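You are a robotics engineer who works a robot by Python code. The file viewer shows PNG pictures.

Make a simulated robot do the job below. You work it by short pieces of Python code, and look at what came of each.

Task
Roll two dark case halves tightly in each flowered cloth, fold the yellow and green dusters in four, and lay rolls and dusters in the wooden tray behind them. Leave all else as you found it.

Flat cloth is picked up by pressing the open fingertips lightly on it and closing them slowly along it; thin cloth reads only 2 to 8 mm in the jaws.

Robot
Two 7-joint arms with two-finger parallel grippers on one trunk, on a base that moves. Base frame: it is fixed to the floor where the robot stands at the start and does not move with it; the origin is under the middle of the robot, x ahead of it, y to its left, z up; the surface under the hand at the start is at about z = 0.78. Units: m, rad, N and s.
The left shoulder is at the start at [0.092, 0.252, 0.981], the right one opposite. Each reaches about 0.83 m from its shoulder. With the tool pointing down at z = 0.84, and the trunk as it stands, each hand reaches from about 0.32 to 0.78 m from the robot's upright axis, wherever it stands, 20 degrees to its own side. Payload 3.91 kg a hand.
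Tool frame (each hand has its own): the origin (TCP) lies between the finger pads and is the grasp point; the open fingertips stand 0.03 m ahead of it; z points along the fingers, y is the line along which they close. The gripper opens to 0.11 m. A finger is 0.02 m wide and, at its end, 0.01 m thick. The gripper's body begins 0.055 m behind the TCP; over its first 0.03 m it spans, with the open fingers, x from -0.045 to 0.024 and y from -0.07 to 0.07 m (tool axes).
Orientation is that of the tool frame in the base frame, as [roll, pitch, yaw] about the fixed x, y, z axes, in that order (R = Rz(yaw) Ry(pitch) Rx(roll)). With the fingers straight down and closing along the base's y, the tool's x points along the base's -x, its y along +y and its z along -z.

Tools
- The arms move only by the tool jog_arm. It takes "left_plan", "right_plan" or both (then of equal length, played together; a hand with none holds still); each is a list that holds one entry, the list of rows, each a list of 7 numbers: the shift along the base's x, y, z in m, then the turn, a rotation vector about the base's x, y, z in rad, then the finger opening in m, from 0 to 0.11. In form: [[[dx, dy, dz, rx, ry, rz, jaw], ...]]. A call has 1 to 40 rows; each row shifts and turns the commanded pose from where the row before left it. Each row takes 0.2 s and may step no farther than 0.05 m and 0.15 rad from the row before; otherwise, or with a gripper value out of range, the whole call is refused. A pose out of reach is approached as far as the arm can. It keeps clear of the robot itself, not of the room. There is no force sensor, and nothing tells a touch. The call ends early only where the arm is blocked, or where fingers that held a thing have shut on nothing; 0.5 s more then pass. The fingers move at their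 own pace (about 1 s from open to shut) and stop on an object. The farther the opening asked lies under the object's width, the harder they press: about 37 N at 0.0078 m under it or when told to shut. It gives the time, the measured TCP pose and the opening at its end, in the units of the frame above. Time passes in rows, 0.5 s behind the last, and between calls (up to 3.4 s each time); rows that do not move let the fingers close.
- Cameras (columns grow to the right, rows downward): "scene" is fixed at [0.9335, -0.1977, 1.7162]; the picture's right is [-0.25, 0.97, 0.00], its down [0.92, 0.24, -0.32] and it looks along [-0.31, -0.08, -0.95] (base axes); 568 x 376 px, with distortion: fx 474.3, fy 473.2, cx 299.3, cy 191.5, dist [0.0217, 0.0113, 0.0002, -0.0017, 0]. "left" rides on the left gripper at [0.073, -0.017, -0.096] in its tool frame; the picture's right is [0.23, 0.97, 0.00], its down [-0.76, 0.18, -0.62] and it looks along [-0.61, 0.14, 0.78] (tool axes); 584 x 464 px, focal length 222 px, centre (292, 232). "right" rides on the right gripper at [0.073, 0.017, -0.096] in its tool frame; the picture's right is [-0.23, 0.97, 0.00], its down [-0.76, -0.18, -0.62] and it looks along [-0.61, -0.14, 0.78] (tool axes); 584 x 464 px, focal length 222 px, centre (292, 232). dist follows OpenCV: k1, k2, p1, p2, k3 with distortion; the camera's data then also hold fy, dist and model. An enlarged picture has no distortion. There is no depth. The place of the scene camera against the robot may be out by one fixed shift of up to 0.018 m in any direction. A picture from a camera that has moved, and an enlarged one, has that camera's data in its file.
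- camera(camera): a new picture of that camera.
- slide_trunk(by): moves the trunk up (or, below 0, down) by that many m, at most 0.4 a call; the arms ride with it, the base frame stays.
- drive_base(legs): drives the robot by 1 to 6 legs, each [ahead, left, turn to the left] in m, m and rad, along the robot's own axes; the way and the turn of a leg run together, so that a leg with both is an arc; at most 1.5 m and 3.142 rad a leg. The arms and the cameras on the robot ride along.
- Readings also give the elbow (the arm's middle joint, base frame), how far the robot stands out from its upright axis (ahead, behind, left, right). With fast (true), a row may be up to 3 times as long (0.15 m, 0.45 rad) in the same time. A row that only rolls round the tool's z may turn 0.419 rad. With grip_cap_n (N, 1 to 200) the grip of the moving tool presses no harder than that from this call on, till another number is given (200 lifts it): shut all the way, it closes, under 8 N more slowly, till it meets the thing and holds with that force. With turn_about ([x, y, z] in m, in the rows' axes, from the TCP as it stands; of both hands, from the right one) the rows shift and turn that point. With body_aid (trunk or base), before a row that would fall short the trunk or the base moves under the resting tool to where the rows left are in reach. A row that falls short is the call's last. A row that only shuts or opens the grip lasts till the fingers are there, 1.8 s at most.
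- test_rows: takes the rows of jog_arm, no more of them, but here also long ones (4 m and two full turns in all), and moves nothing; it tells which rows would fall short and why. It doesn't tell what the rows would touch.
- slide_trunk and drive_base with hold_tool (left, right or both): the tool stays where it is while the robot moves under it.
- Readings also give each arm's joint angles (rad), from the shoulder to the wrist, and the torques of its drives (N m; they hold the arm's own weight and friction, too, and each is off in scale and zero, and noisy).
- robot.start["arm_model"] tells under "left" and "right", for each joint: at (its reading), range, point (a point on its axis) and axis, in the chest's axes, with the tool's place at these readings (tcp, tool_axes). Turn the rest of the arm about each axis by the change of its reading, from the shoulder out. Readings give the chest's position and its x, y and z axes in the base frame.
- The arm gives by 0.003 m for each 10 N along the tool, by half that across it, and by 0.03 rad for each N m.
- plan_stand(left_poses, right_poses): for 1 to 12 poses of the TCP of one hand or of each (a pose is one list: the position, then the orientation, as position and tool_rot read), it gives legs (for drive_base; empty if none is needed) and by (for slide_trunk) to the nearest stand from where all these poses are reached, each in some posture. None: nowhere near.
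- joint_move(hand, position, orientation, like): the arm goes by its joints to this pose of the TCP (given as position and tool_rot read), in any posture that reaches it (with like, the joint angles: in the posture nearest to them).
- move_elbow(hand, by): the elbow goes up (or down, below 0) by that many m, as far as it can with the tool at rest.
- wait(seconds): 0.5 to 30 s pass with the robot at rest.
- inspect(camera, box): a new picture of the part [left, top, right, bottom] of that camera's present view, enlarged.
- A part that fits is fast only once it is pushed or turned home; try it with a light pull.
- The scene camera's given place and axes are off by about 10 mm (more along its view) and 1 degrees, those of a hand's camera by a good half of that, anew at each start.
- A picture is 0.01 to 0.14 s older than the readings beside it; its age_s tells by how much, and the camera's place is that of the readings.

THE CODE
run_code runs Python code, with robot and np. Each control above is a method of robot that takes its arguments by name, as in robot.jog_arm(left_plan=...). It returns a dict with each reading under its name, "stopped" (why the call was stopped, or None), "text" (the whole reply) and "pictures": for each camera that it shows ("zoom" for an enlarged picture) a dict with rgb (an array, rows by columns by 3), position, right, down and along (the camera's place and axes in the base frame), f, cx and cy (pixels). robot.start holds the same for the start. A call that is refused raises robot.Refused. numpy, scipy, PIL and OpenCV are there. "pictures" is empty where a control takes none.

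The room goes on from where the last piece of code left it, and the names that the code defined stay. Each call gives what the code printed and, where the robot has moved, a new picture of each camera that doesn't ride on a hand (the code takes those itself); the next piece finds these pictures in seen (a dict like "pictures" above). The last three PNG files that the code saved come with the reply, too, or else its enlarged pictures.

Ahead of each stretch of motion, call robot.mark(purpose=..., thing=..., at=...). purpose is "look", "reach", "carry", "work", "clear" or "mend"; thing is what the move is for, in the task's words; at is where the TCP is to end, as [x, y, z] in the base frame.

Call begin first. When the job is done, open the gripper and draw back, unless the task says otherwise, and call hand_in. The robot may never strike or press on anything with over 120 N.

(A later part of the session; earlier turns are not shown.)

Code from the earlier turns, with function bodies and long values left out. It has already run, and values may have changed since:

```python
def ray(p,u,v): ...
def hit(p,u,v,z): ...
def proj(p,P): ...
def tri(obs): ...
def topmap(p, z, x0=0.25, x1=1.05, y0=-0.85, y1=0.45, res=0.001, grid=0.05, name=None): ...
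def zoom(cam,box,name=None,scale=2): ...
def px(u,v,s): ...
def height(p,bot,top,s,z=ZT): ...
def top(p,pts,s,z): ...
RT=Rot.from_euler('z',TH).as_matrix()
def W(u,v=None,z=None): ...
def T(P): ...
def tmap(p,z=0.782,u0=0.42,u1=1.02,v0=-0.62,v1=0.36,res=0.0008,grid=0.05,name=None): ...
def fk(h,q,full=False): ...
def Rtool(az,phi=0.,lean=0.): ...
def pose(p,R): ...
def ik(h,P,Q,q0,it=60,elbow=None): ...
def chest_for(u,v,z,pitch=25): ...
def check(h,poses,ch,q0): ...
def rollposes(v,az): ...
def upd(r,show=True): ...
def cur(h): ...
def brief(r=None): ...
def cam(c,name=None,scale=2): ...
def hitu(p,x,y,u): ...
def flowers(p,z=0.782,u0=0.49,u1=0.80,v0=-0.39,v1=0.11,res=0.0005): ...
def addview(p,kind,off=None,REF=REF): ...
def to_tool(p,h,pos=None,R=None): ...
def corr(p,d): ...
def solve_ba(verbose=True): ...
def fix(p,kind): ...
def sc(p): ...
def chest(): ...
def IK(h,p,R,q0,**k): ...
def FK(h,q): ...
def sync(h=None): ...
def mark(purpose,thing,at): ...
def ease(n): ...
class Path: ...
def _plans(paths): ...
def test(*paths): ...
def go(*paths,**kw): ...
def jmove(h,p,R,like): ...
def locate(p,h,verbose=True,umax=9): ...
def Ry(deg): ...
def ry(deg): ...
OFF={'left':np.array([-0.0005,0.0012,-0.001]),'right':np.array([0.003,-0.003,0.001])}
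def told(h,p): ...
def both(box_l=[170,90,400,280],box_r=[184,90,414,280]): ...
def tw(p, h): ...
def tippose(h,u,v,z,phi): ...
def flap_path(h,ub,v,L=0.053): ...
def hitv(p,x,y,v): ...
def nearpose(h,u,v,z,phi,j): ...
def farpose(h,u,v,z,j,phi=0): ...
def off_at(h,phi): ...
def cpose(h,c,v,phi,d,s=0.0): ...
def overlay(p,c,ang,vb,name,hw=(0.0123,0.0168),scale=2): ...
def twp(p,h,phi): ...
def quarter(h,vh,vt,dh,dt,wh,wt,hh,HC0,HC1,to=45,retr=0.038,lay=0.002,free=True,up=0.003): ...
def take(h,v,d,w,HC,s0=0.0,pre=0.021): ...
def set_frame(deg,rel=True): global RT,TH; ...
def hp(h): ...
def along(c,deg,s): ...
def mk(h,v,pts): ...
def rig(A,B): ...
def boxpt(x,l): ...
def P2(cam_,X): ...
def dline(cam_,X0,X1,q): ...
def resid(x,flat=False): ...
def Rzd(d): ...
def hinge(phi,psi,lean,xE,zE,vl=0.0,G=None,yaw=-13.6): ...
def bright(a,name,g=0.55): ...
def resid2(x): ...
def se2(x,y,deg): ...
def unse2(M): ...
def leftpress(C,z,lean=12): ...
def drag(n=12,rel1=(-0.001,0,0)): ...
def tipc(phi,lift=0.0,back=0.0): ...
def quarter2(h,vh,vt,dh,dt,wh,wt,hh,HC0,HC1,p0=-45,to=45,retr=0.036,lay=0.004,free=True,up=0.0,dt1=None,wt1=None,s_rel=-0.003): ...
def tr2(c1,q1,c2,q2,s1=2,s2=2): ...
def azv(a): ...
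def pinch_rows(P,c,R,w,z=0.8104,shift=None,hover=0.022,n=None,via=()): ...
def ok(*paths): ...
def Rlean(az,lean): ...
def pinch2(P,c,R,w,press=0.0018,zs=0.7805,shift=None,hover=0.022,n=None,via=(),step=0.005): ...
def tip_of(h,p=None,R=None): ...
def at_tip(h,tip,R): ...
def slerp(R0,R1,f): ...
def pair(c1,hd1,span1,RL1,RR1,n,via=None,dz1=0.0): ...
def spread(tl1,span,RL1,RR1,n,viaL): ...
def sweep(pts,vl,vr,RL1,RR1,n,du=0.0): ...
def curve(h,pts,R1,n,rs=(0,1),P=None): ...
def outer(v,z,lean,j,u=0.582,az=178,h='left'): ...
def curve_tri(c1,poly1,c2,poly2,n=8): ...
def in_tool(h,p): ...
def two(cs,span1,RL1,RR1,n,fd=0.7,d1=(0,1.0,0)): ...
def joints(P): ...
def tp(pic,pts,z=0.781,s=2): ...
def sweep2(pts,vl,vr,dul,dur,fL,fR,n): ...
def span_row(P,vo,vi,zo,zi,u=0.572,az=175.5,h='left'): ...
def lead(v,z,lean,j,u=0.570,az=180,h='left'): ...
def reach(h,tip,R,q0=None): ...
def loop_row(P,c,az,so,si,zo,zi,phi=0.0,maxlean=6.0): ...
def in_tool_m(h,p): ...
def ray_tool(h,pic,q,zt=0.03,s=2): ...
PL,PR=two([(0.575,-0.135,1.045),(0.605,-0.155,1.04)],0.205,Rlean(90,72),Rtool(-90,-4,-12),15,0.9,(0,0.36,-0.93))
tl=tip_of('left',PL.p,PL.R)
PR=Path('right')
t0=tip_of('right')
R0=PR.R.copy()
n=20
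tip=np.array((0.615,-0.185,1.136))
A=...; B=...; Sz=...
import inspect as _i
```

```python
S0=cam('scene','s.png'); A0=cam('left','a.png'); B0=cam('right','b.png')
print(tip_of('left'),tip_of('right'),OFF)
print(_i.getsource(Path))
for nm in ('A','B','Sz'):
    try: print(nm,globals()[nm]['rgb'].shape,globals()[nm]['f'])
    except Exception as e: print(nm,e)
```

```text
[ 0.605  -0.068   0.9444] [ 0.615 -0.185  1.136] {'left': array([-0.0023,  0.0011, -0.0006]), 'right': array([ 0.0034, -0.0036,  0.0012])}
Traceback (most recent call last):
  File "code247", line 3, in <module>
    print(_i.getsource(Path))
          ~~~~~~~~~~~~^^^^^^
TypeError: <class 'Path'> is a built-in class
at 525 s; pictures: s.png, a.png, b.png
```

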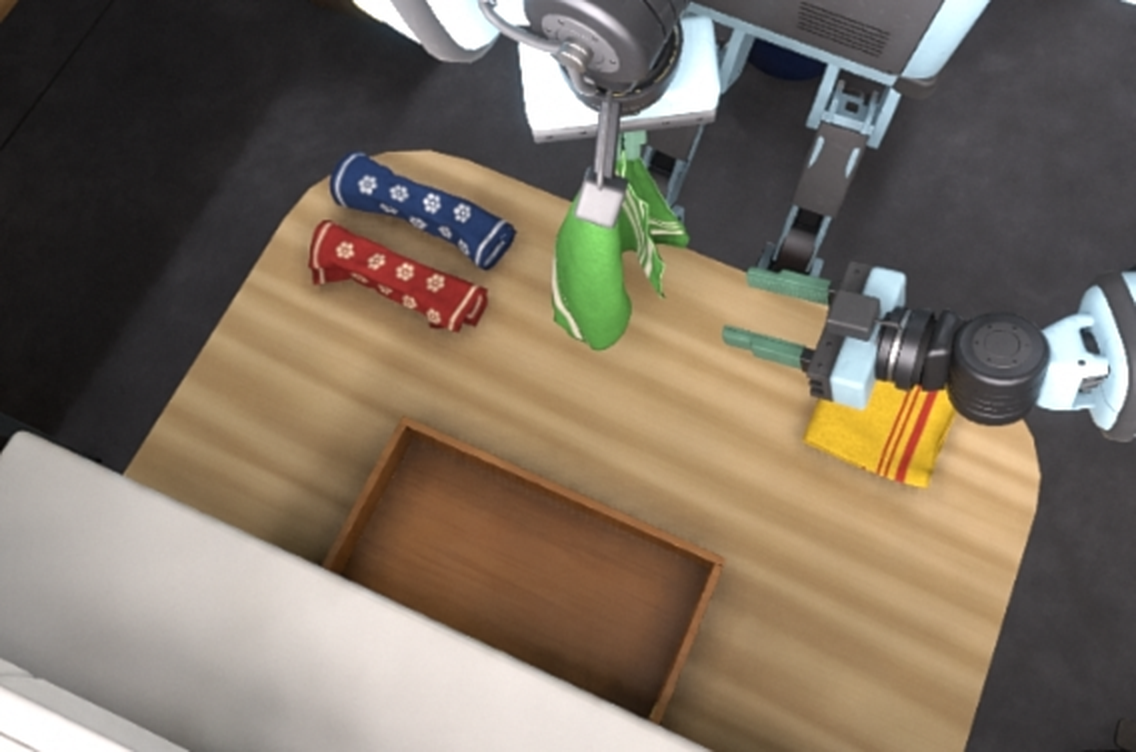

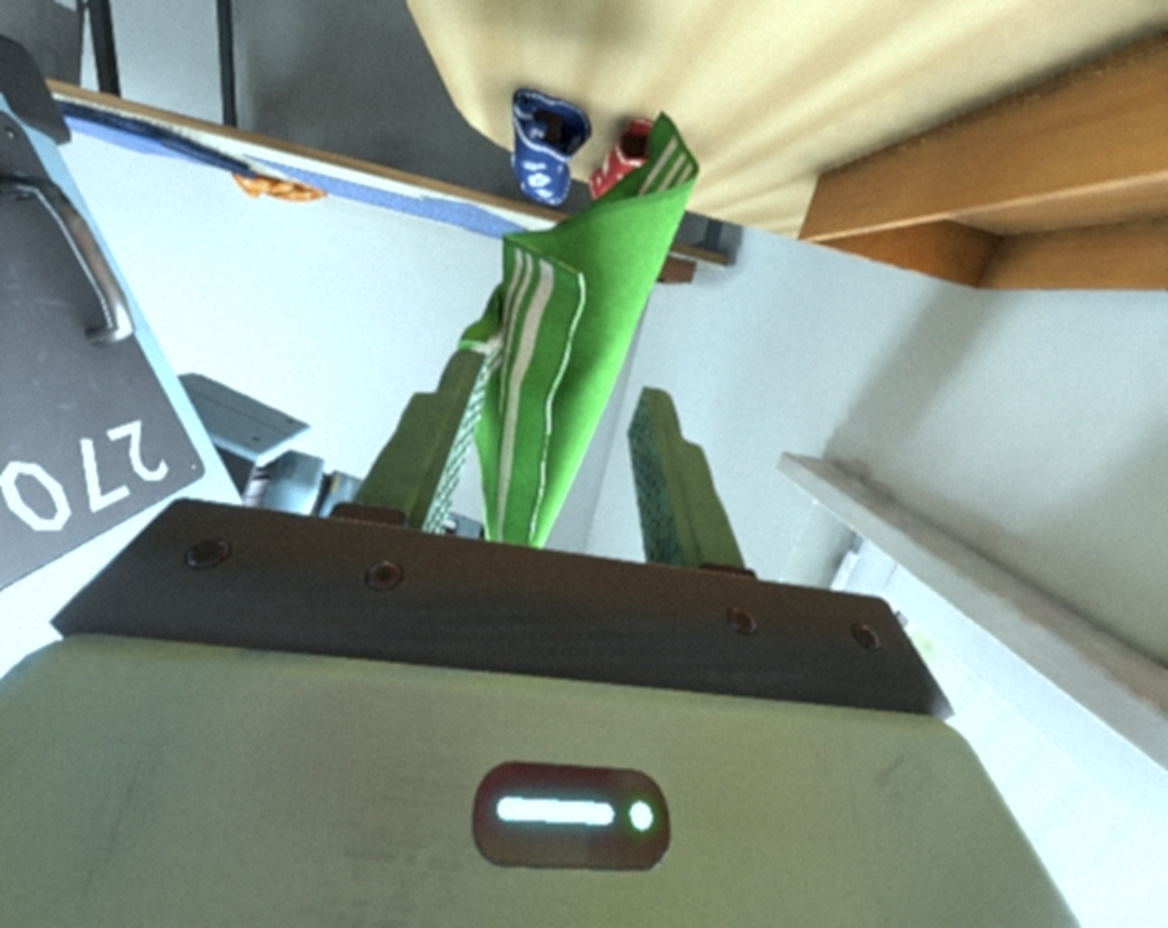

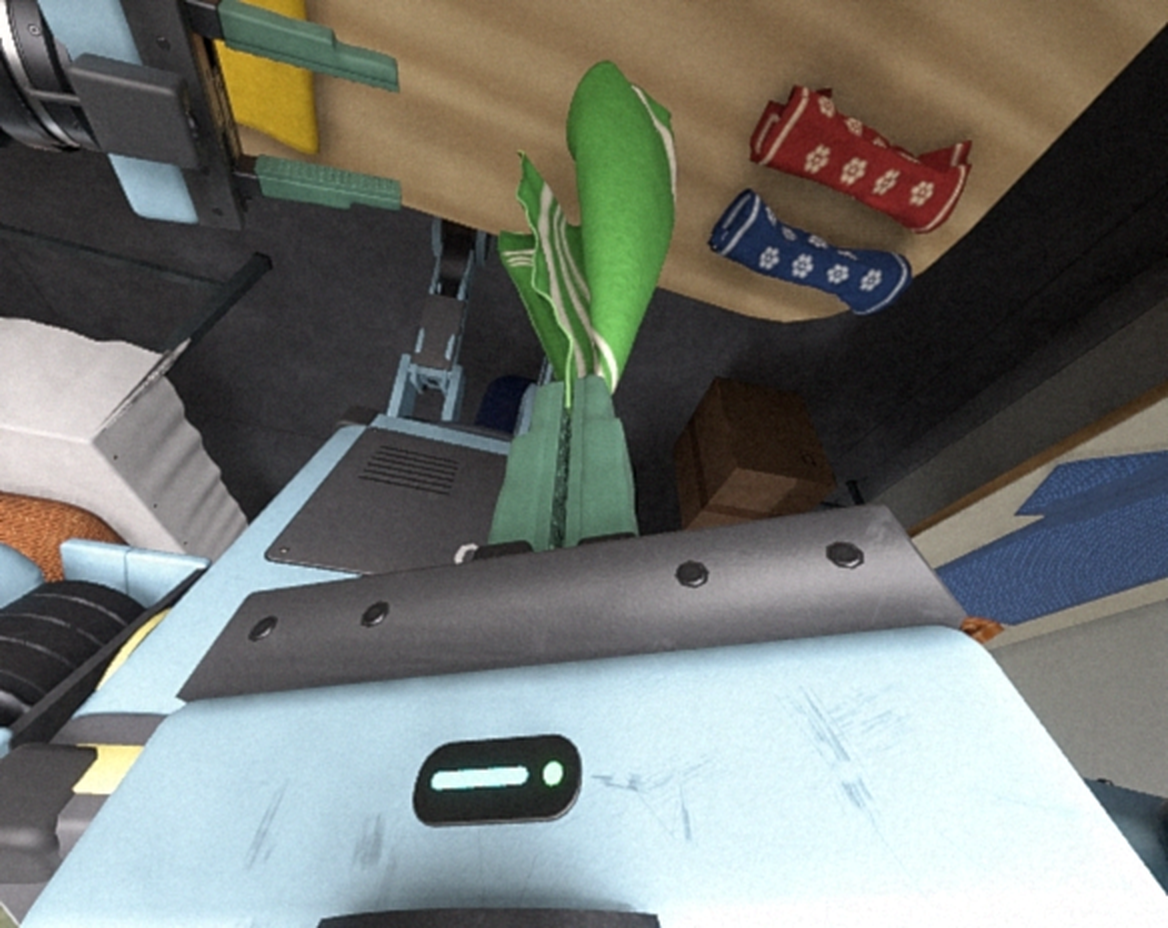

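```python
Sz=zoom('scene',[270,60,370,160],'s.png'); A=zoom('left',[200,90,320,210],'a.png'); B=zoom('right',[220,60,340,180],'b.png')
print(Sz['rgb'].shape,A['rgb'].shape,B['rgb'].shape)
```

```text
(377, 568, 3) (464, 584, 3) (464, 584, 3)
at 525 s; pictures: s.png, a.png, b.png
```

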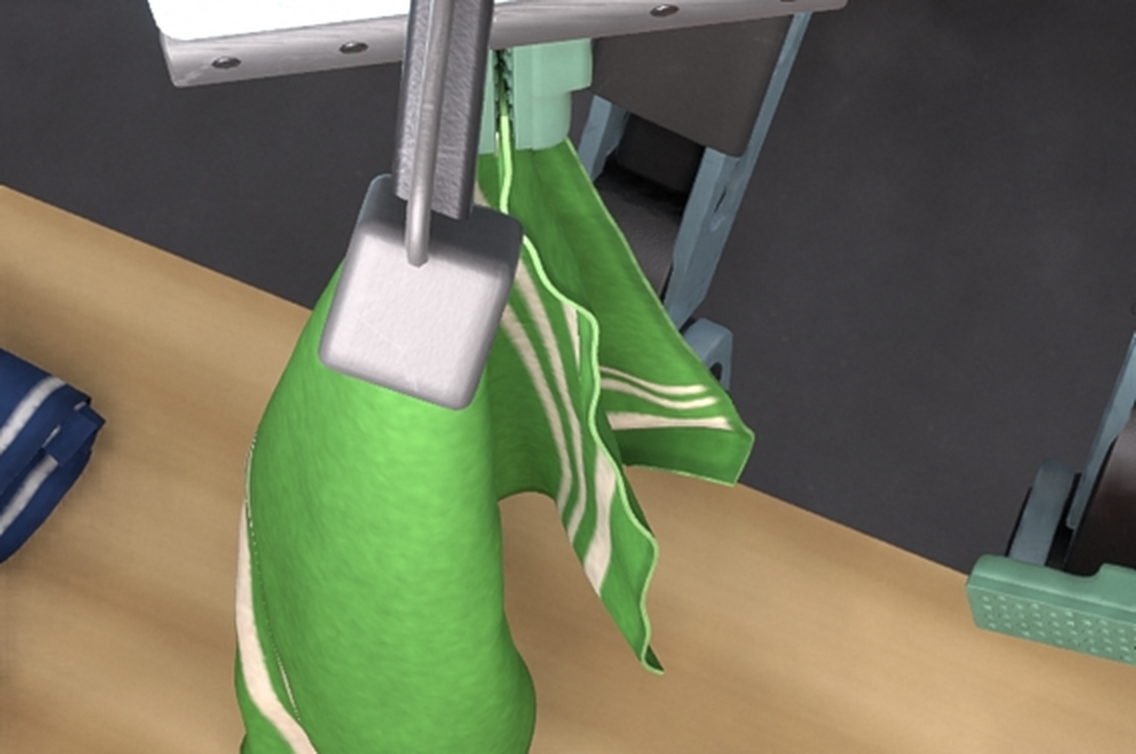

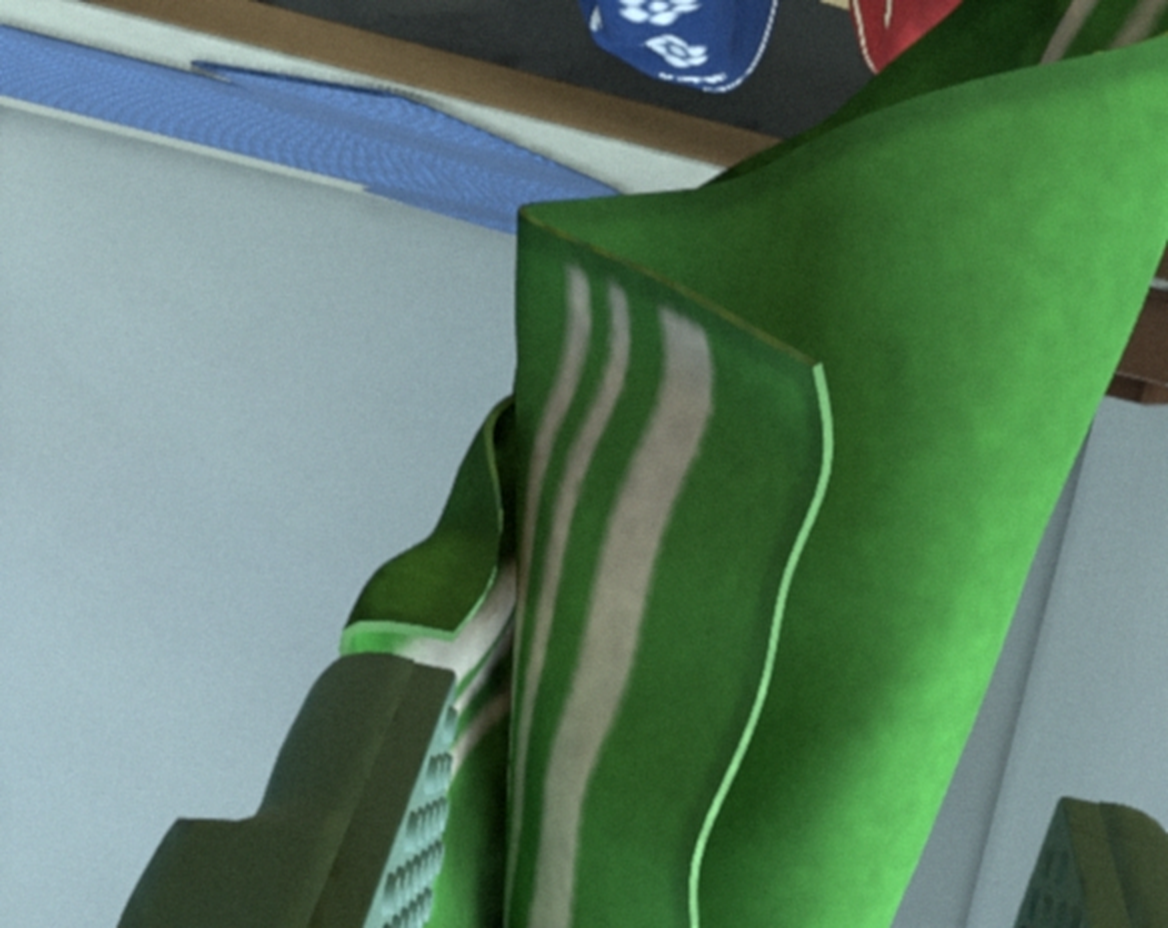

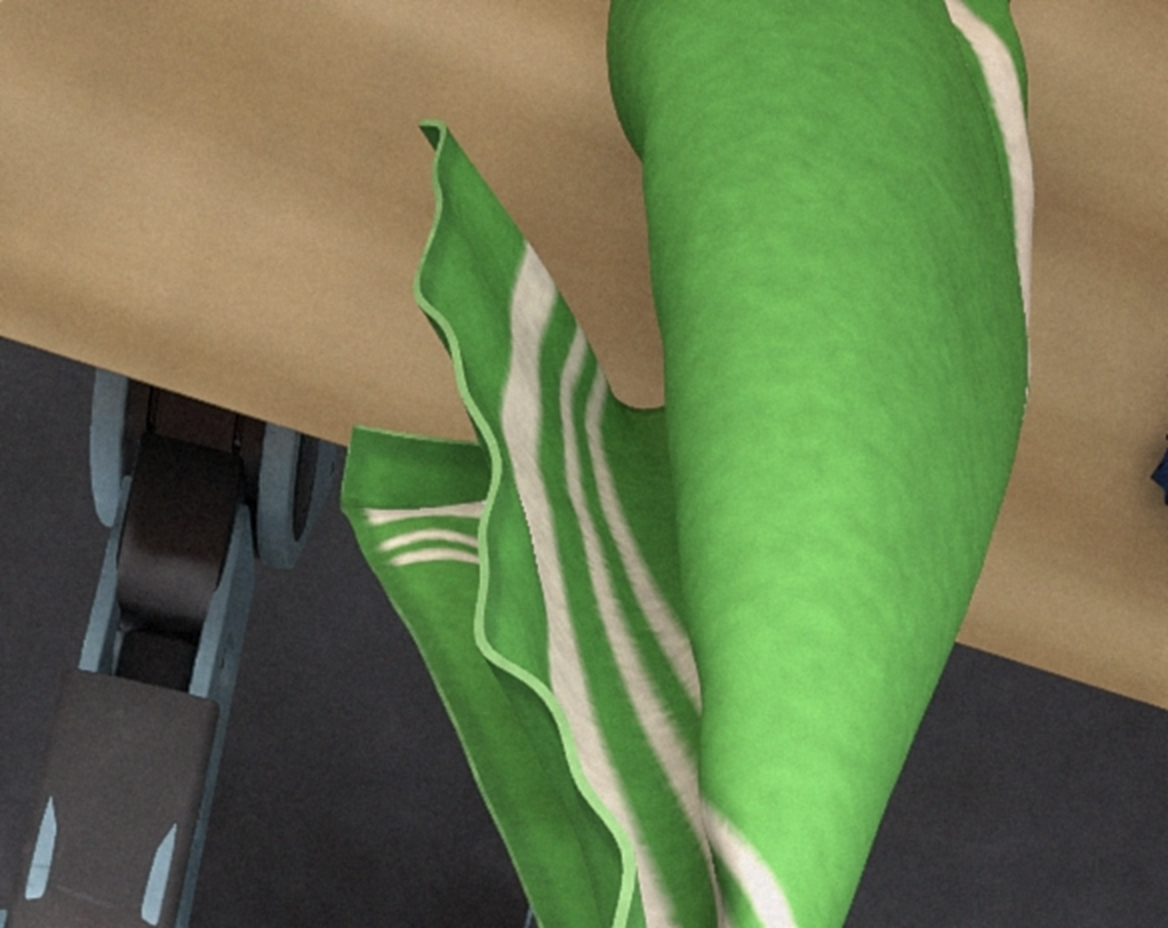

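```python
print('striped corner',tr2(A,(818,365),B,(420,125)),tr2(A,(818,365),Sz,(662,672)),tr2(B,(420,125),Sz,(662,672)))
print('plain corner  ',tr2(A,(455,632),B,(355,428)),tr2(A,(455,632),Sz,(737,483)),tr2(B,(355,428),Sz,(737,483)))
print('plain bend    ',tr2(A,(343,640),B,(343,508)),tr2(A,(343,640),Sz,(752,435)),tr2(B,(343,508),Sz,(752,435)))
print('bottom edge of plain flap')
for r in curve_tri(A,[(455,632),(495,570),(497,500),(488,440),(505,402)],B,[(355,428),(478,442),(560,440),(620,430)]): print(r)
for r in curve_tri(A,[(455,632),(495,570),(497,500),(488,440),(505,402)],Sz,[(737,483),(690,476),(625,465),(560,460)]): print(r)
print('plain edge')
for r in curve_tri(B,[(343,508),(400,610),(460,735),(535,920)],Sz,[(752,435),(700,360),(660,295),(570,140)]): print(r)
print('striped edge')
for r in curve_tri(A,[(818,365),(828,470),(790,570),(760,700),(700,850)],B,[(420,125),(443,125),(438,200),(418,290),(455,345),(495,460),(482,640),(550,700),(625,850)]): print(r)
print('striped flap bottom')
for r in curve_tri(A,[(818,365),(690,295),(600,250),(522,210)],B,[(420,125),(445,125),(530,245),(610,395),(640,410),(665,408)]): print(r)
```

```text
striped corner (array([ 0.5996, -0.1334,  0.9058]), [0.001, 0.001]) (array([ 0.6011, -0.128 ,  0.9054]), [0.001, 0.001]) (array([ 0.5882, -0.1315,  0.873 ]), [0.0, 0.0])
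plain corner   (array([ 0.565 , -0.1332,  0.9428]), [0.0009, 0.0009]) (array([ 0.5659, -0.1268,  0.9419]), [0.0008, 0.0008]) (array([ 0.5474, -0.1306,  0.9073]), [0.0003, 0.0003])
plain bend     (array([ 0.5527, -0.1335,  0.9465]), [0.0009, 0.0009]) (array([ 0.5541, -0.128 ,  0.9454]), [0.0005, 0.0005]) (array([ 0.5375, -0.1313,  0.9169]), [0.0011, 0.0011])
bottom edge of plain flap
(array([ 0.5652, -0.1383,  0.9431]), [0.0, 0.0])
(array([ 0.5669, -0.1577,  0.9369]), [0.0, 0.0])
(array([ 0.5653, -0.1639,  0.9289]), [0.0, 0.0])
(array([ 0.5628, -0.166 ,  0.922 ]), [0.0, 0.0])
(array([ 0.5635, -0.1724,  0.9171]), [0.0, 0.0])
(array([ 0.5662, -0.1304,  0.9421]), [0.0, 0.0])
(array([ 0.5677, -0.149 ,  0.9361]), [0.0, 0.0])
(array([ 0.5659, -0.1573,  0.9285]), [0.0, 0.0])
(array([ 0.5634, -0.1606,  0.9219]), [0.0, 0.0])
(array([ 0.5639, -0.1694,  0.9171]), [0.0, 0.0])
plain edge
(array([ 0.5455, -0.1325,  0.9345]), [0.0, 0.0])
(array([ 0.5528, -0.1466,  0.9748]), [0.0001, 0.0001])
(array([ 0.56  , -0.1595,  1.0161]), [0.0, 0.0])
(array([ 0.5713, -0.1721,  1.0683]), [0.0, 0.0])
striped edge
(array([ 0.6002, -0.1367,  0.9055]), [0.0006, 0.0006])
(array([ 0.6037, -0.1372,  0.9161]), [0.0007, 0.0007])
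(array([ 0.6025, -0.1387,  0.9277]), [0.0001, 0.0001])
(array([ 0.6023, -0.14  ,  0.9435]), [0.0001, 0.0001])
(array([ 0.5987, -0.1405,  0.9633]), [0.0001, 0.0001])
striped flap bottom
(array([ 0.6002, -0.1369,  0.9055]), [0.0005, 0.0005])
(array([ 0.585 , -0.1548,  0.9003]), [0.0, 0.0])
(array([ 0.5729, -0.1659,  0.8971]), [0.0, 0.0])
(array([ 0.5618, -0.1759,  0.894 ]), [0.0, 0.0])
at 525 s; pictures: none, as the robot has not moved
```

```python
print('finger tips in A',ray_tool('left',A,(455,672)),ray_tool('left',A,(1062,800)))
print('corner in tool',in_tool_m('left',(0.565,-0.133,0.943)),in_tool_m('left',(0.553,-0.133,0.946)))
Rg=Rlean(90,70); zt=(RT.T@Rg)[:,2]; print(zt,(RT.T@Rg)[:,0],(RT.T@Rg)[:,1])
```

```text
finger tips in A [ 0.0098 -0.0327  0.03  ] [0.01   0.0171 0.03  ]
corner in tool [-0.0167 -0.0415  0.0915] [-0.0196 -0.0535  0.0906]
[-0.     -0.9397 -0.342 ] [ 0.      0.342  -0.9397] [ 1. -0.  0.]
at 525 s; pictures: none, as the robot has not moved
```

```python
Rg=Rlean(90,70); zt=(RT.T@Rg)[:,2]
G=np.array([0.565,-0.153,0.945])
mark('reach','green duster',G-zt*0.03)
P=Path('left'); P.to(*at_tip('left',G-zt*0.036,Rg),j=0.036,n=7)
if ok(P): go(P)
Sz=zoom('scene',[280,70,380,170],'s.png'); A=zoom('left',[210,110,330,230],'a.png'); B=zoom('right',[200,70,320,190],'b.png')
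```

```text
dev left [-0.0014  0.0002  0.0005] 0.002
t 526.6 stopped None
  left [ 0.5659 -0.092   0.9687] z [ 0.   -0.94 -0.34] x [-0.    0.34 -0.94] jaw 0.0356 q [ 1.74  0.98 -1.87  2.31  2.15 -0.17 -1.06]
  right [ 0.6167 -0.1796  1.1639] z [-0.22 -0.04 -0.98] x [ 0.84  0.5  -0.21] jaw 0.002 q [ 2.28  0.31 -1.45  1.73  2.13 -1.8  -2.17]
at 527 s; pictures: scene, s.png, a.png, b.png
```

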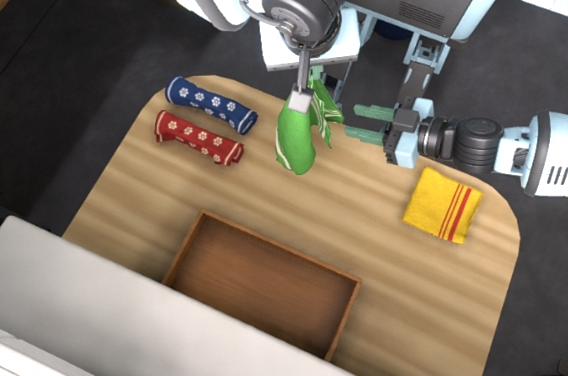

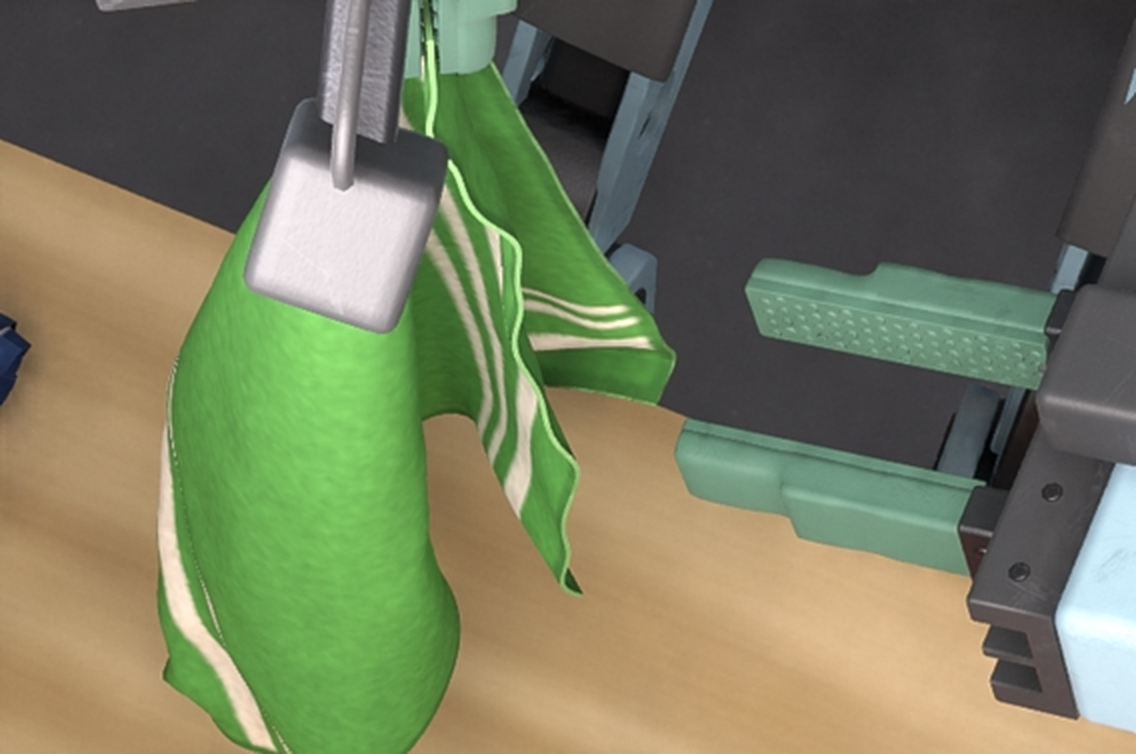

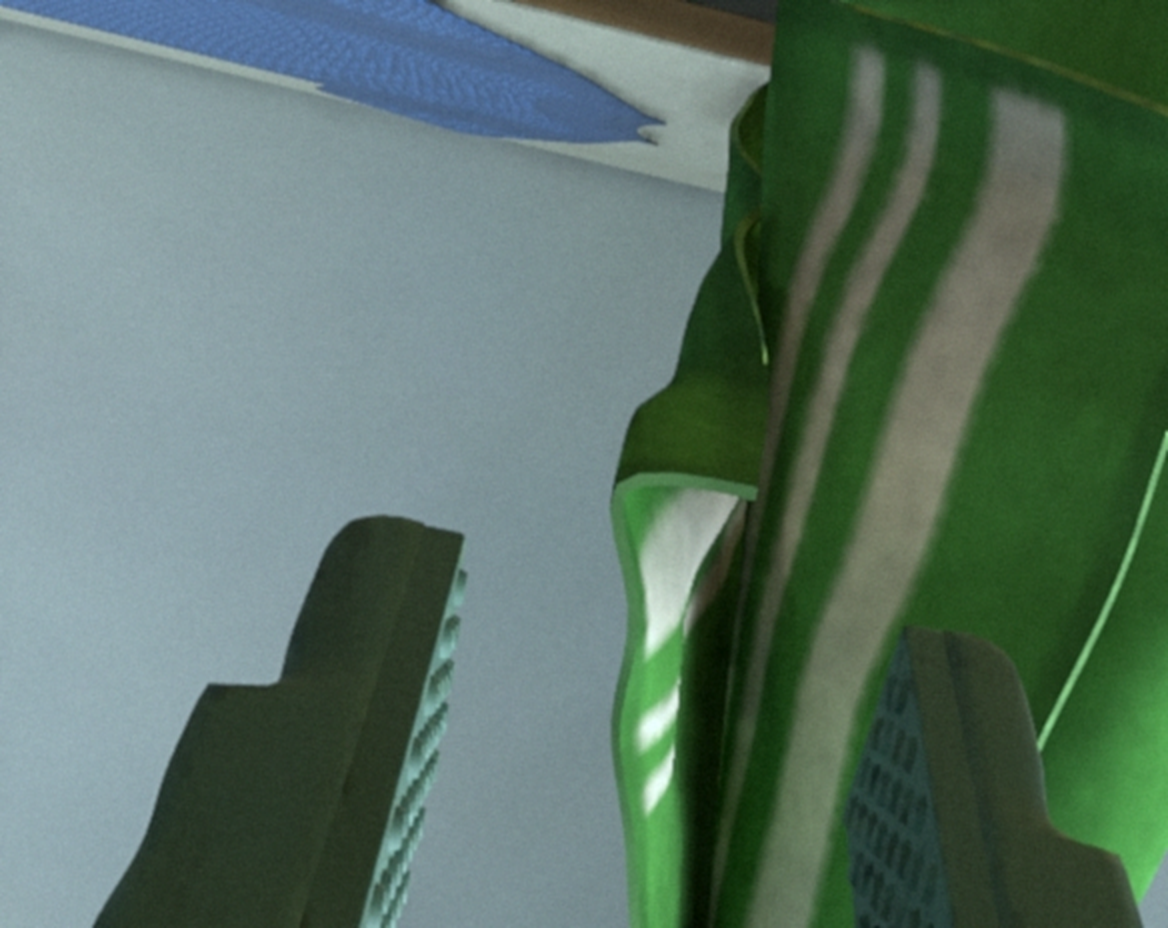

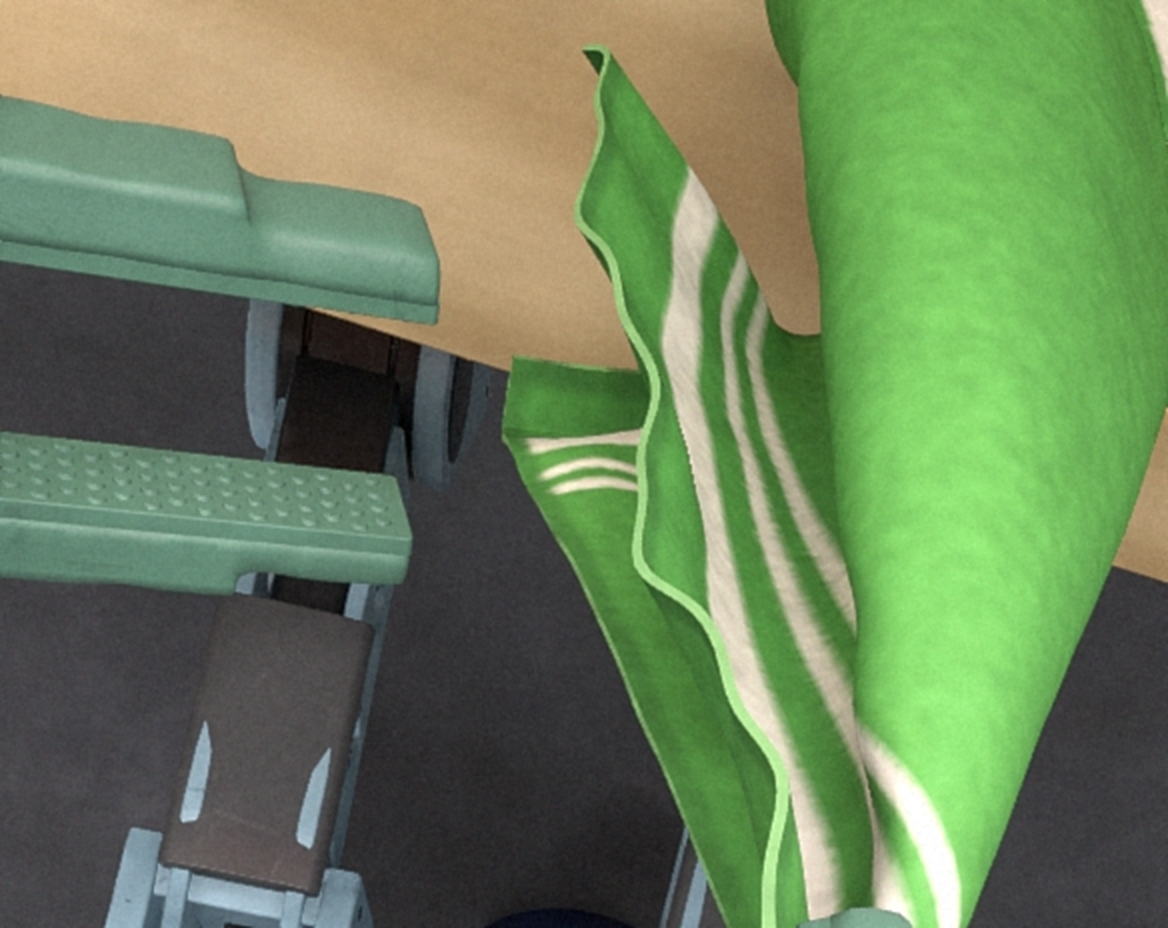

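```python
print('finger low corner',tr2(A,(463,535),B,(393,477)),tr2(A,(463,535),Sz,(760,335)))
print('tip',tr2(A,(757,492),B,(513,358)),tr2(A,(757,492),Sz,(657,405)))
print('bend',tr2(A,(617,490),B,(503,437)),tr2(A,(617,490),Sz,(676,357)))
print(tip_of('left'))
for r in curve_tri(A,[(613,500),(628,610),(613,730),(628,880)],B,[(503,437),(560,540),(620,670),(720,920)]): print(r)
```

```text
finger low corner (array([ 0.54  , -0.1171,  0.9495]), [0.0003, 0.0003]) (array([ 0.5407, -0.1118,  0.9487]), [0.0002, 0.0002])
tip (array([ 0.5634, -0.1336,  0.9424]), [0.0005, 0.0005]) (array([ 0.564 , -0.1281,  0.9416]), [0.0007, 0.0007])
bend (array([ 0.5511, -0.1342,  0.945 ]), [0.0008, 0.0008]) (array([ 0.5519, -0.1285,  0.9441]), [0.0003, 0.0003])
[ 0.565  -0.1192  0.9573]
(array([ 0.5511, -0.1343,  0.9458]), [0.0005, 0.0005])
(array([ 0.5547, -0.1354,  0.955 ]), [0.0, 0.0])
(array([ 0.5557, -0.1406,  0.9672]), [0.0, 0.0])
(array([ 0.5603, -0.1446,  0.983 ]), [0.0, 0.0])
at 527 s; pictures: none, as the robot has not moved
```

```python
G=np.array([0.564,-0.153,0.9455])
mark('reach','green duster',G-zt*0.03)
P=Path('left'); P.to(*at_tip('left',G,Rg),j=0.03,n=4); P.hold(1); P.jaw(0.021); P.jaw(0.013); P.jaw(0.0); P.hold(1)
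if ok(P): go(P,grip_cap_n=18)
Sz=zoom('scene',[280,70,380,170],'s.png'); A=zoom('left',[210,110,330,230],'a.png'); B=zoom('right',[200,70,320,190],'b.png')
```

```text
t 529.6 stopped None
  left [ 0.5655 -0.1266  0.9574] z [-0.   -0.94 -0.34] x [-0.    0.34 -0.94] jaw 0.0102 q [ 1.83  0.82 -2.02  2.28  2.1  -0.02 -0.96]
  right [ 0.6168 -0.1796  1.1638] z [-0.22 -0.04 -0.98] x [ 0.84  0.5  -0.21] jaw 0.002 q [ 2.28  0.31 -1.45  1.73  2.13 -1.8  -2.17]
at 530 s; pictures: scene, s.png, a.png, b.png
```

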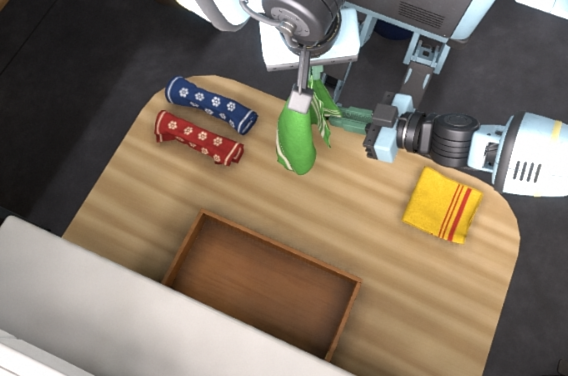

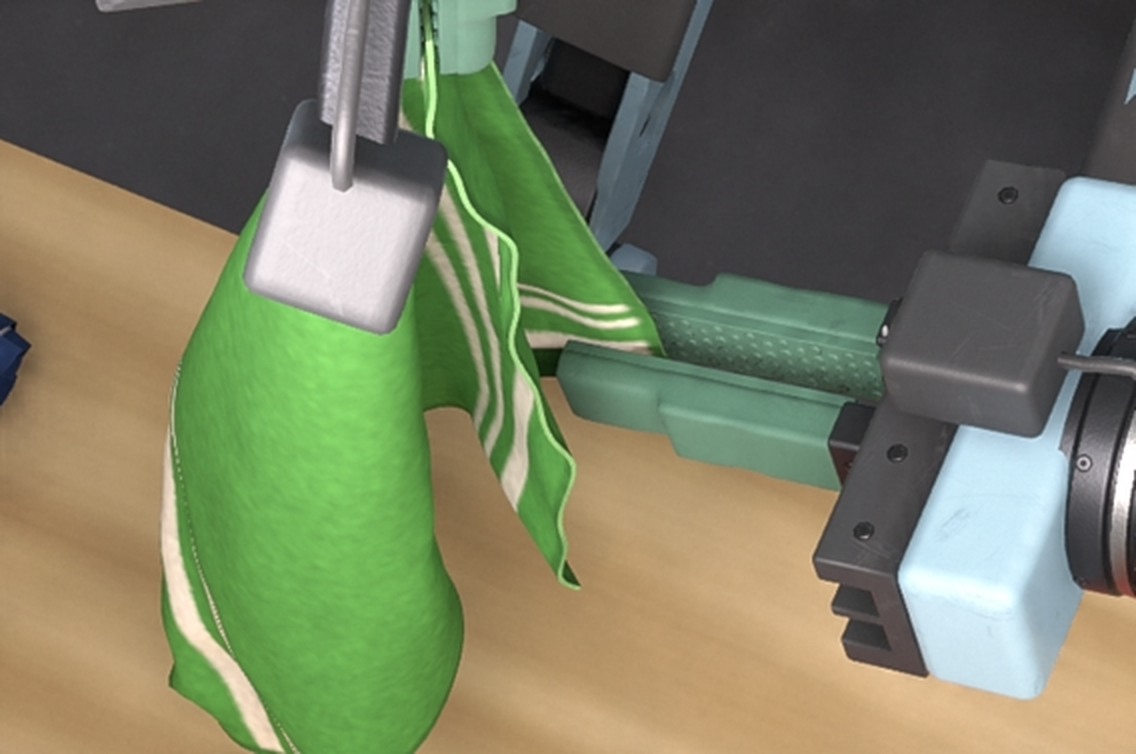

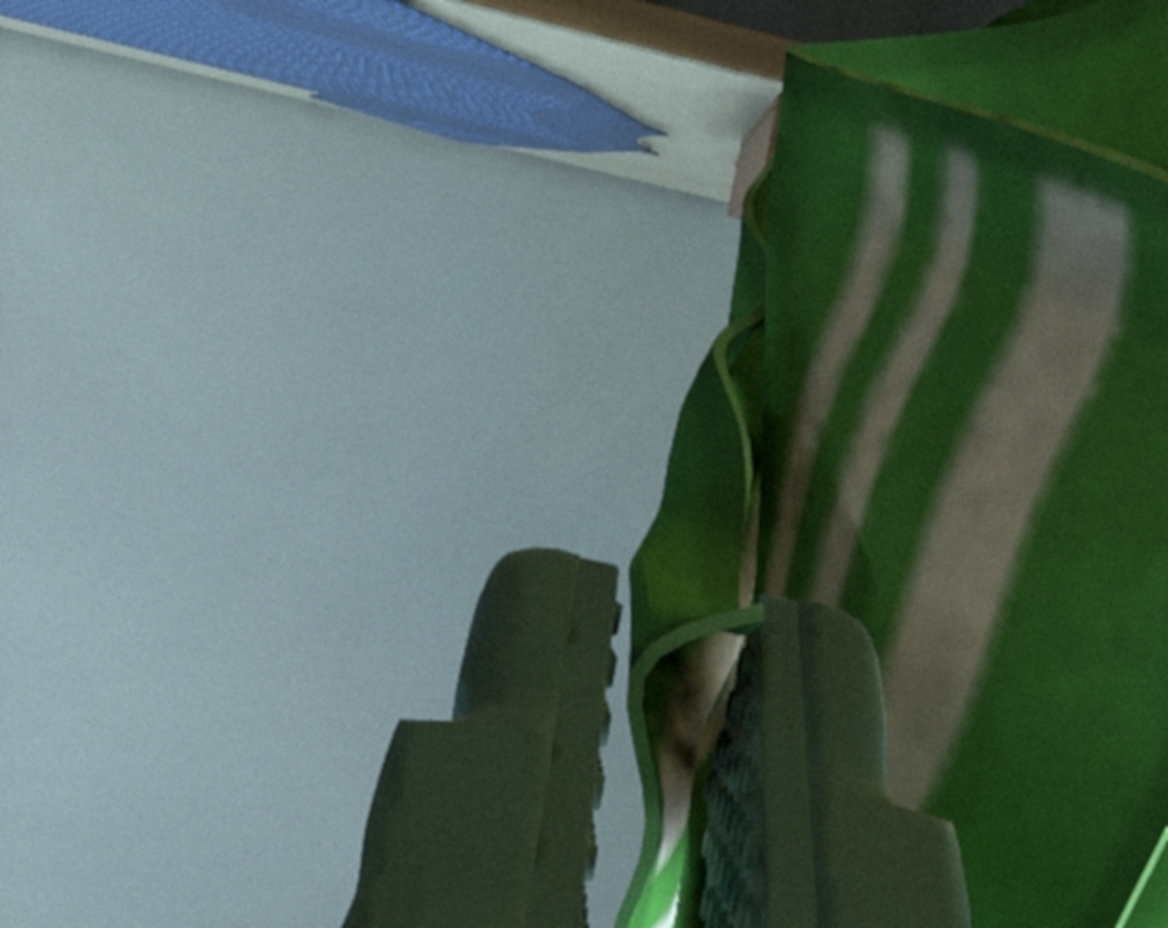

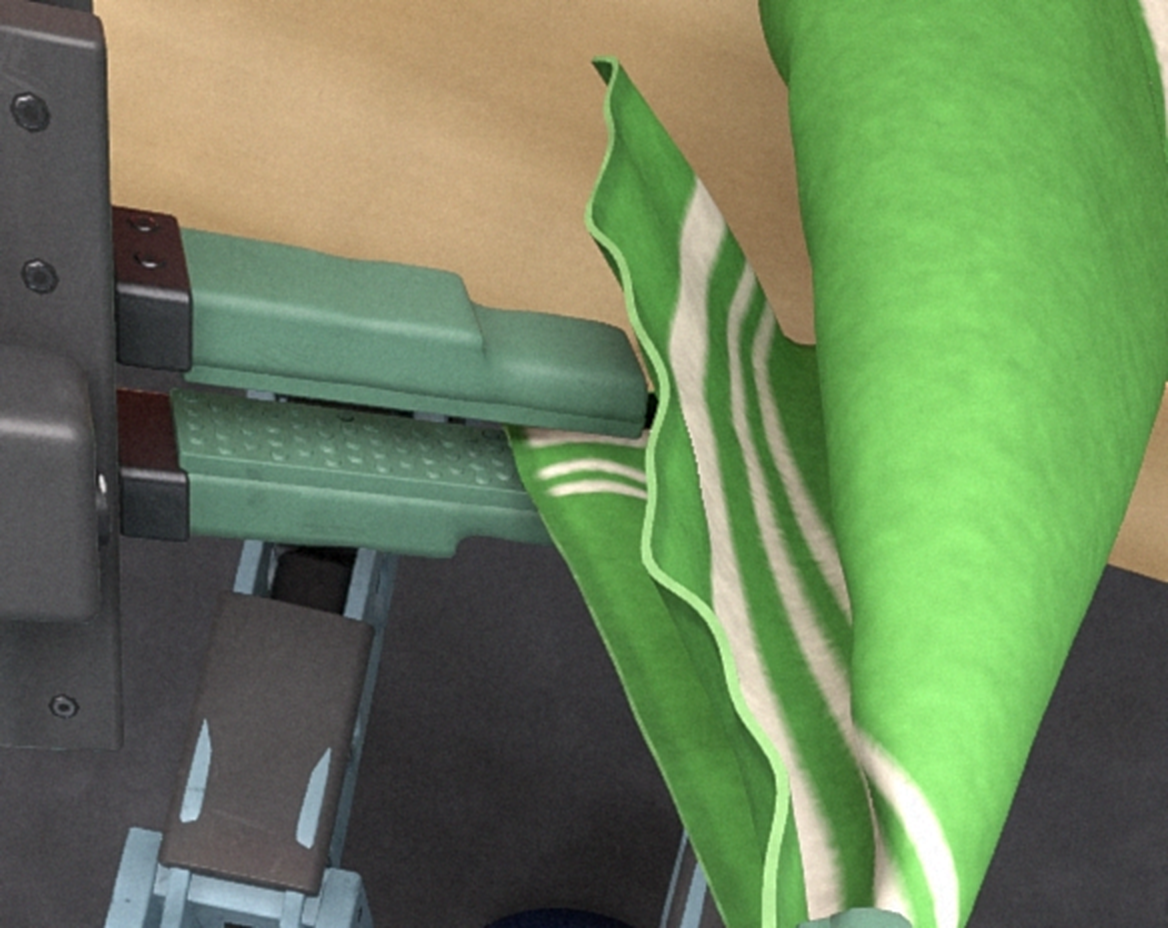

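```python
P=Path('left'); P.jaw(0.0); P.hold(1)
if ok(P): go(P,grip_cap_n=40)
A=zoom('left',[210,110,330,230],'a.png'); B=zoom('right',[200,70,320,190],'b.png')
```

```text
t 530.2 stopped None
  left [ 0.5654 -0.1266  0.9573] z [ 0.   -0.94 -0.34] x [-0.    0.34 -0.94] jaw 0.0088 q [ 1.83  0.82 -2.02  2.28  2.1  -0.02 -0.96]
  right [ 0.6168 -0.1796  1.1638] z [-0.22 -0.04 -0.98] x [ 0.84  0.5  -0.21] jaw 0.002 q [ 2.28  0.31 -1.45  1.73  2.13 -1.8  -2.17]
at 530 s; pictures: scene, a.png, b.png
```

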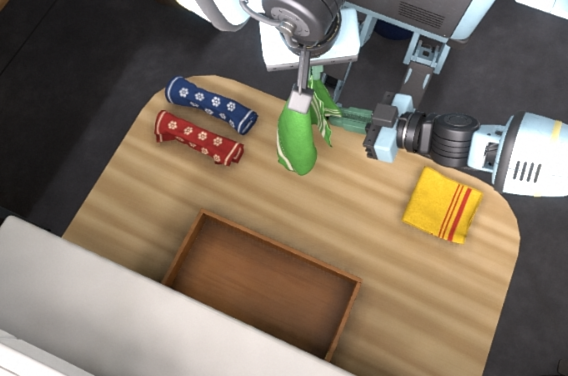

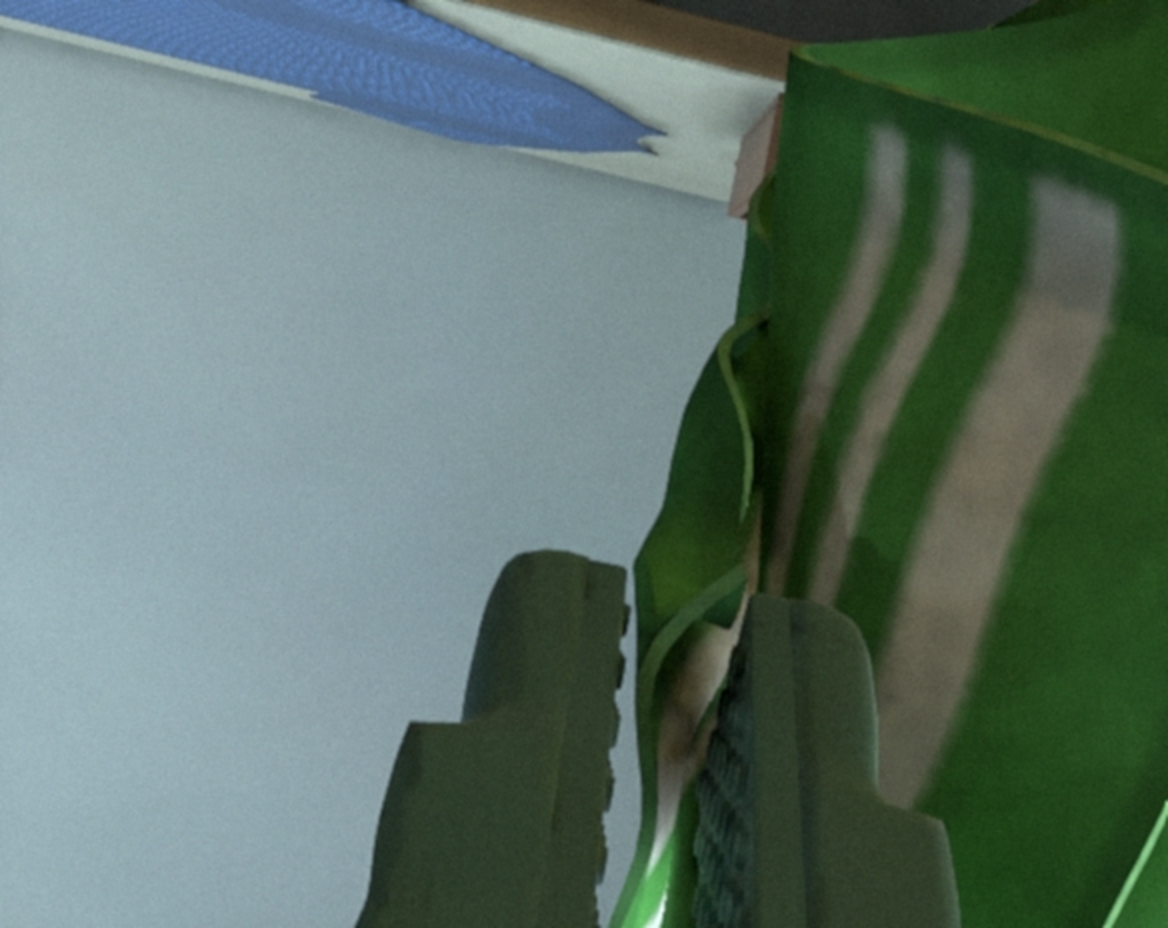

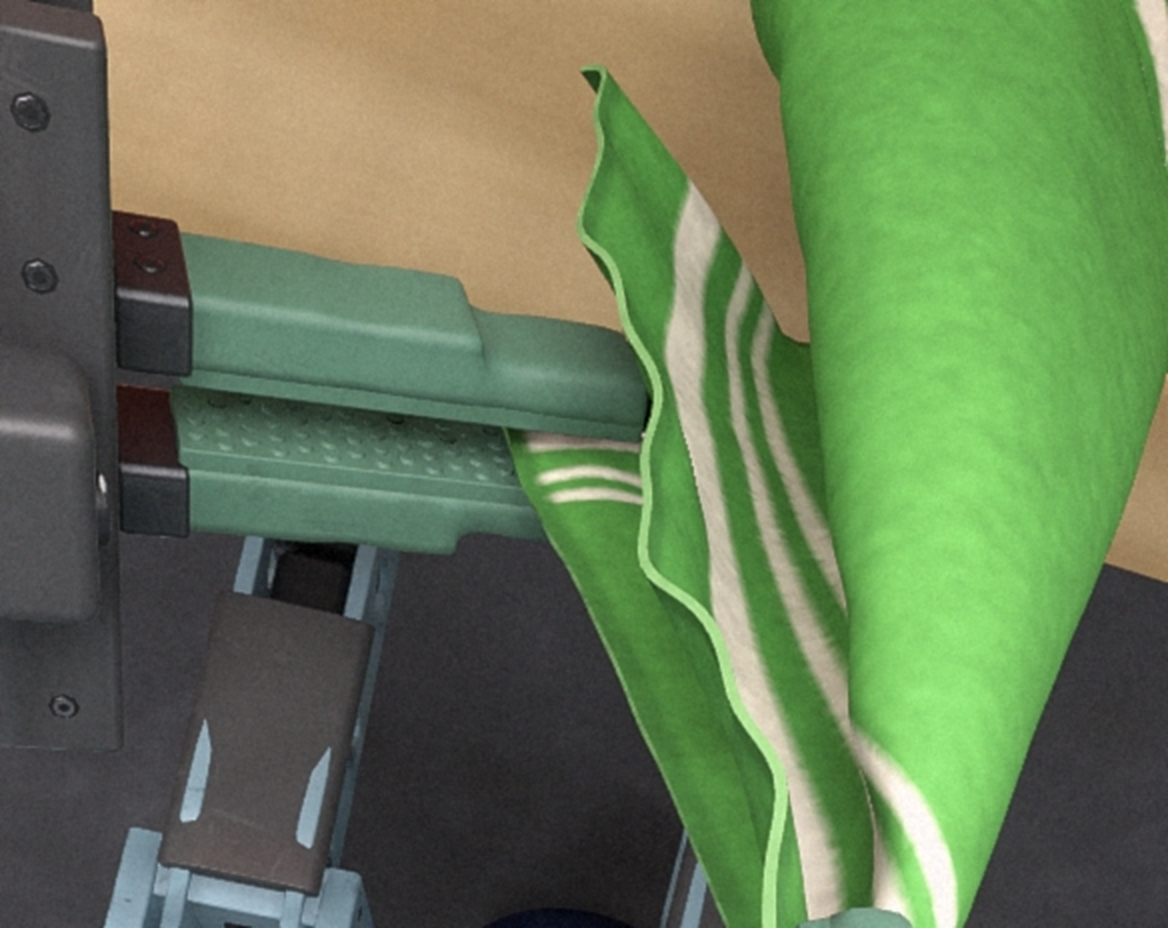

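```python
PL,PR=two([(0.58,-0.125,1.065),(0.562,-0.115,1.045)],0.218,Rtool(90,12),Rtool(-90,10),29,0.9)
for a,b in list(zip(joints(PL),joints(PR)))[::4]: print(a[0],round(a[1],4),b[0],round(b[1],4))
print([round(float(np.linalg.norm(tip_of('left',*a)-tip_of('right',*b))),3) for a,b in zip(PL.pts,PR.pts)][::3])
print(ok(PL,PR))
for a,b in list(zip(PL.pts,PR.pts))[::4]: print(np.round(tip_of('left',*a),3),np.round(tip_of('right',*b),3))
```

```text
[ 1.28  0.88 -1.37  2.28  1.52 -0.44 -0.52] 0.0 [ 2.3   0.32 -1.47  1.72  2.15 -1.79 -2.15] 0.0
[ 1.04  0.82 -0.96  2.33  1.45 -0.87 -0.42] 0.0 [ 2.32  0.35 -1.48  1.74  2.16 -1.77 -1.91] 0.0
[ 1.32  0.88 -1.06  2.35  1.55 -1.05 -0.27] 0.0 [ 2.33  0.39 -1.49  1.78  2.17 -1.75 -1.53] 0.0
[ 1.68  0.88 -1.24  2.32  1.73 -1.23 -0.18] 0.0 [ 2.32  0.44 -1.5   1.85  2.16 -1.72 -1.06] 0.0
[ 1.95  0.81 -1.39  2.25  1.88 -1.42 -0.12] 0.0 [ 2.29  0.48 -1.5   1.95  2.12 -1.68 -0.59] 0.0
[ 2.12  0.73 -1.5   2.19  1.98 -1.55 -0.09] 0.0 [ 2.24  0.5  -1.52  2.04  2.06 -1.62 -0.2 ] 0.0
[ 2.2   0.67 -1.56  2.16  2.03 -1.62 -0.07] 0.0 [ 2.21  0.51 -1.54  2.11  2.01 -1.58  0.03] 0.0
[ 2.19  0.68 -1.56  2.18  2.02 -1.61 -0.06] 0.0 [ 2.19  0.51 -1.55  2.13  1.99 -1.57  0.05] 0.0
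Traceback (most recent call last):
  File "code255", line 3, in <module>
    print([round(float(np.linalg.norm(tip_of('left',*a)-tip_of('right',*b))),3) for a,b in zip(PL.pts,PR.pts)][::3])
                                      ~~~~~~^^^^^^^^^^^
TypeError: tip_of() takes from 1 to 3 positional arguments but 4 were given
at 530 s; pictures: none, as the robot has not moved
```

```python
print([round(float(np.linalg.norm(tip_of('left',a[0],a[1])-tip_of('right',b[0],b[1]))),3) for a,b in zip(PL.pts,PR.pts)][::3])
mark('work','green duster',PL.pts[-1][0])
if ok(PL,PR): go(PL,PR,grip_cap_n=30)
Sz=zoom('scene',[230,40,430,180],'s.png'); A=cam('left','a.png'); B=cam('right','b.png')
```

```text
[0.2, 0.2, 0.201, 0.202, 0.204, 0.207, 0.211, 0.215, 0.217, 0.218]
t 536.3 stopped None
  left [ 0.5696 -0.0073  1.076 ] z [-0.21 -0.   -0.98] x [-0.  1. -0.] jaw 0.0088 q [ 2.65  0.59 -2.06  2.18  2.23 -1.26 -0.27]
  right [ 0.5627 -0.2203  1.0733] z [-0.18  0.   -0.98] x [ 0. -1. -0.] jaw 0.002 q [ 2.54  0.46 -1.91  2.14  2.17 -1.27 -0.11]
at 537 s; pictures: scene, s.png, a.png, b.png
```

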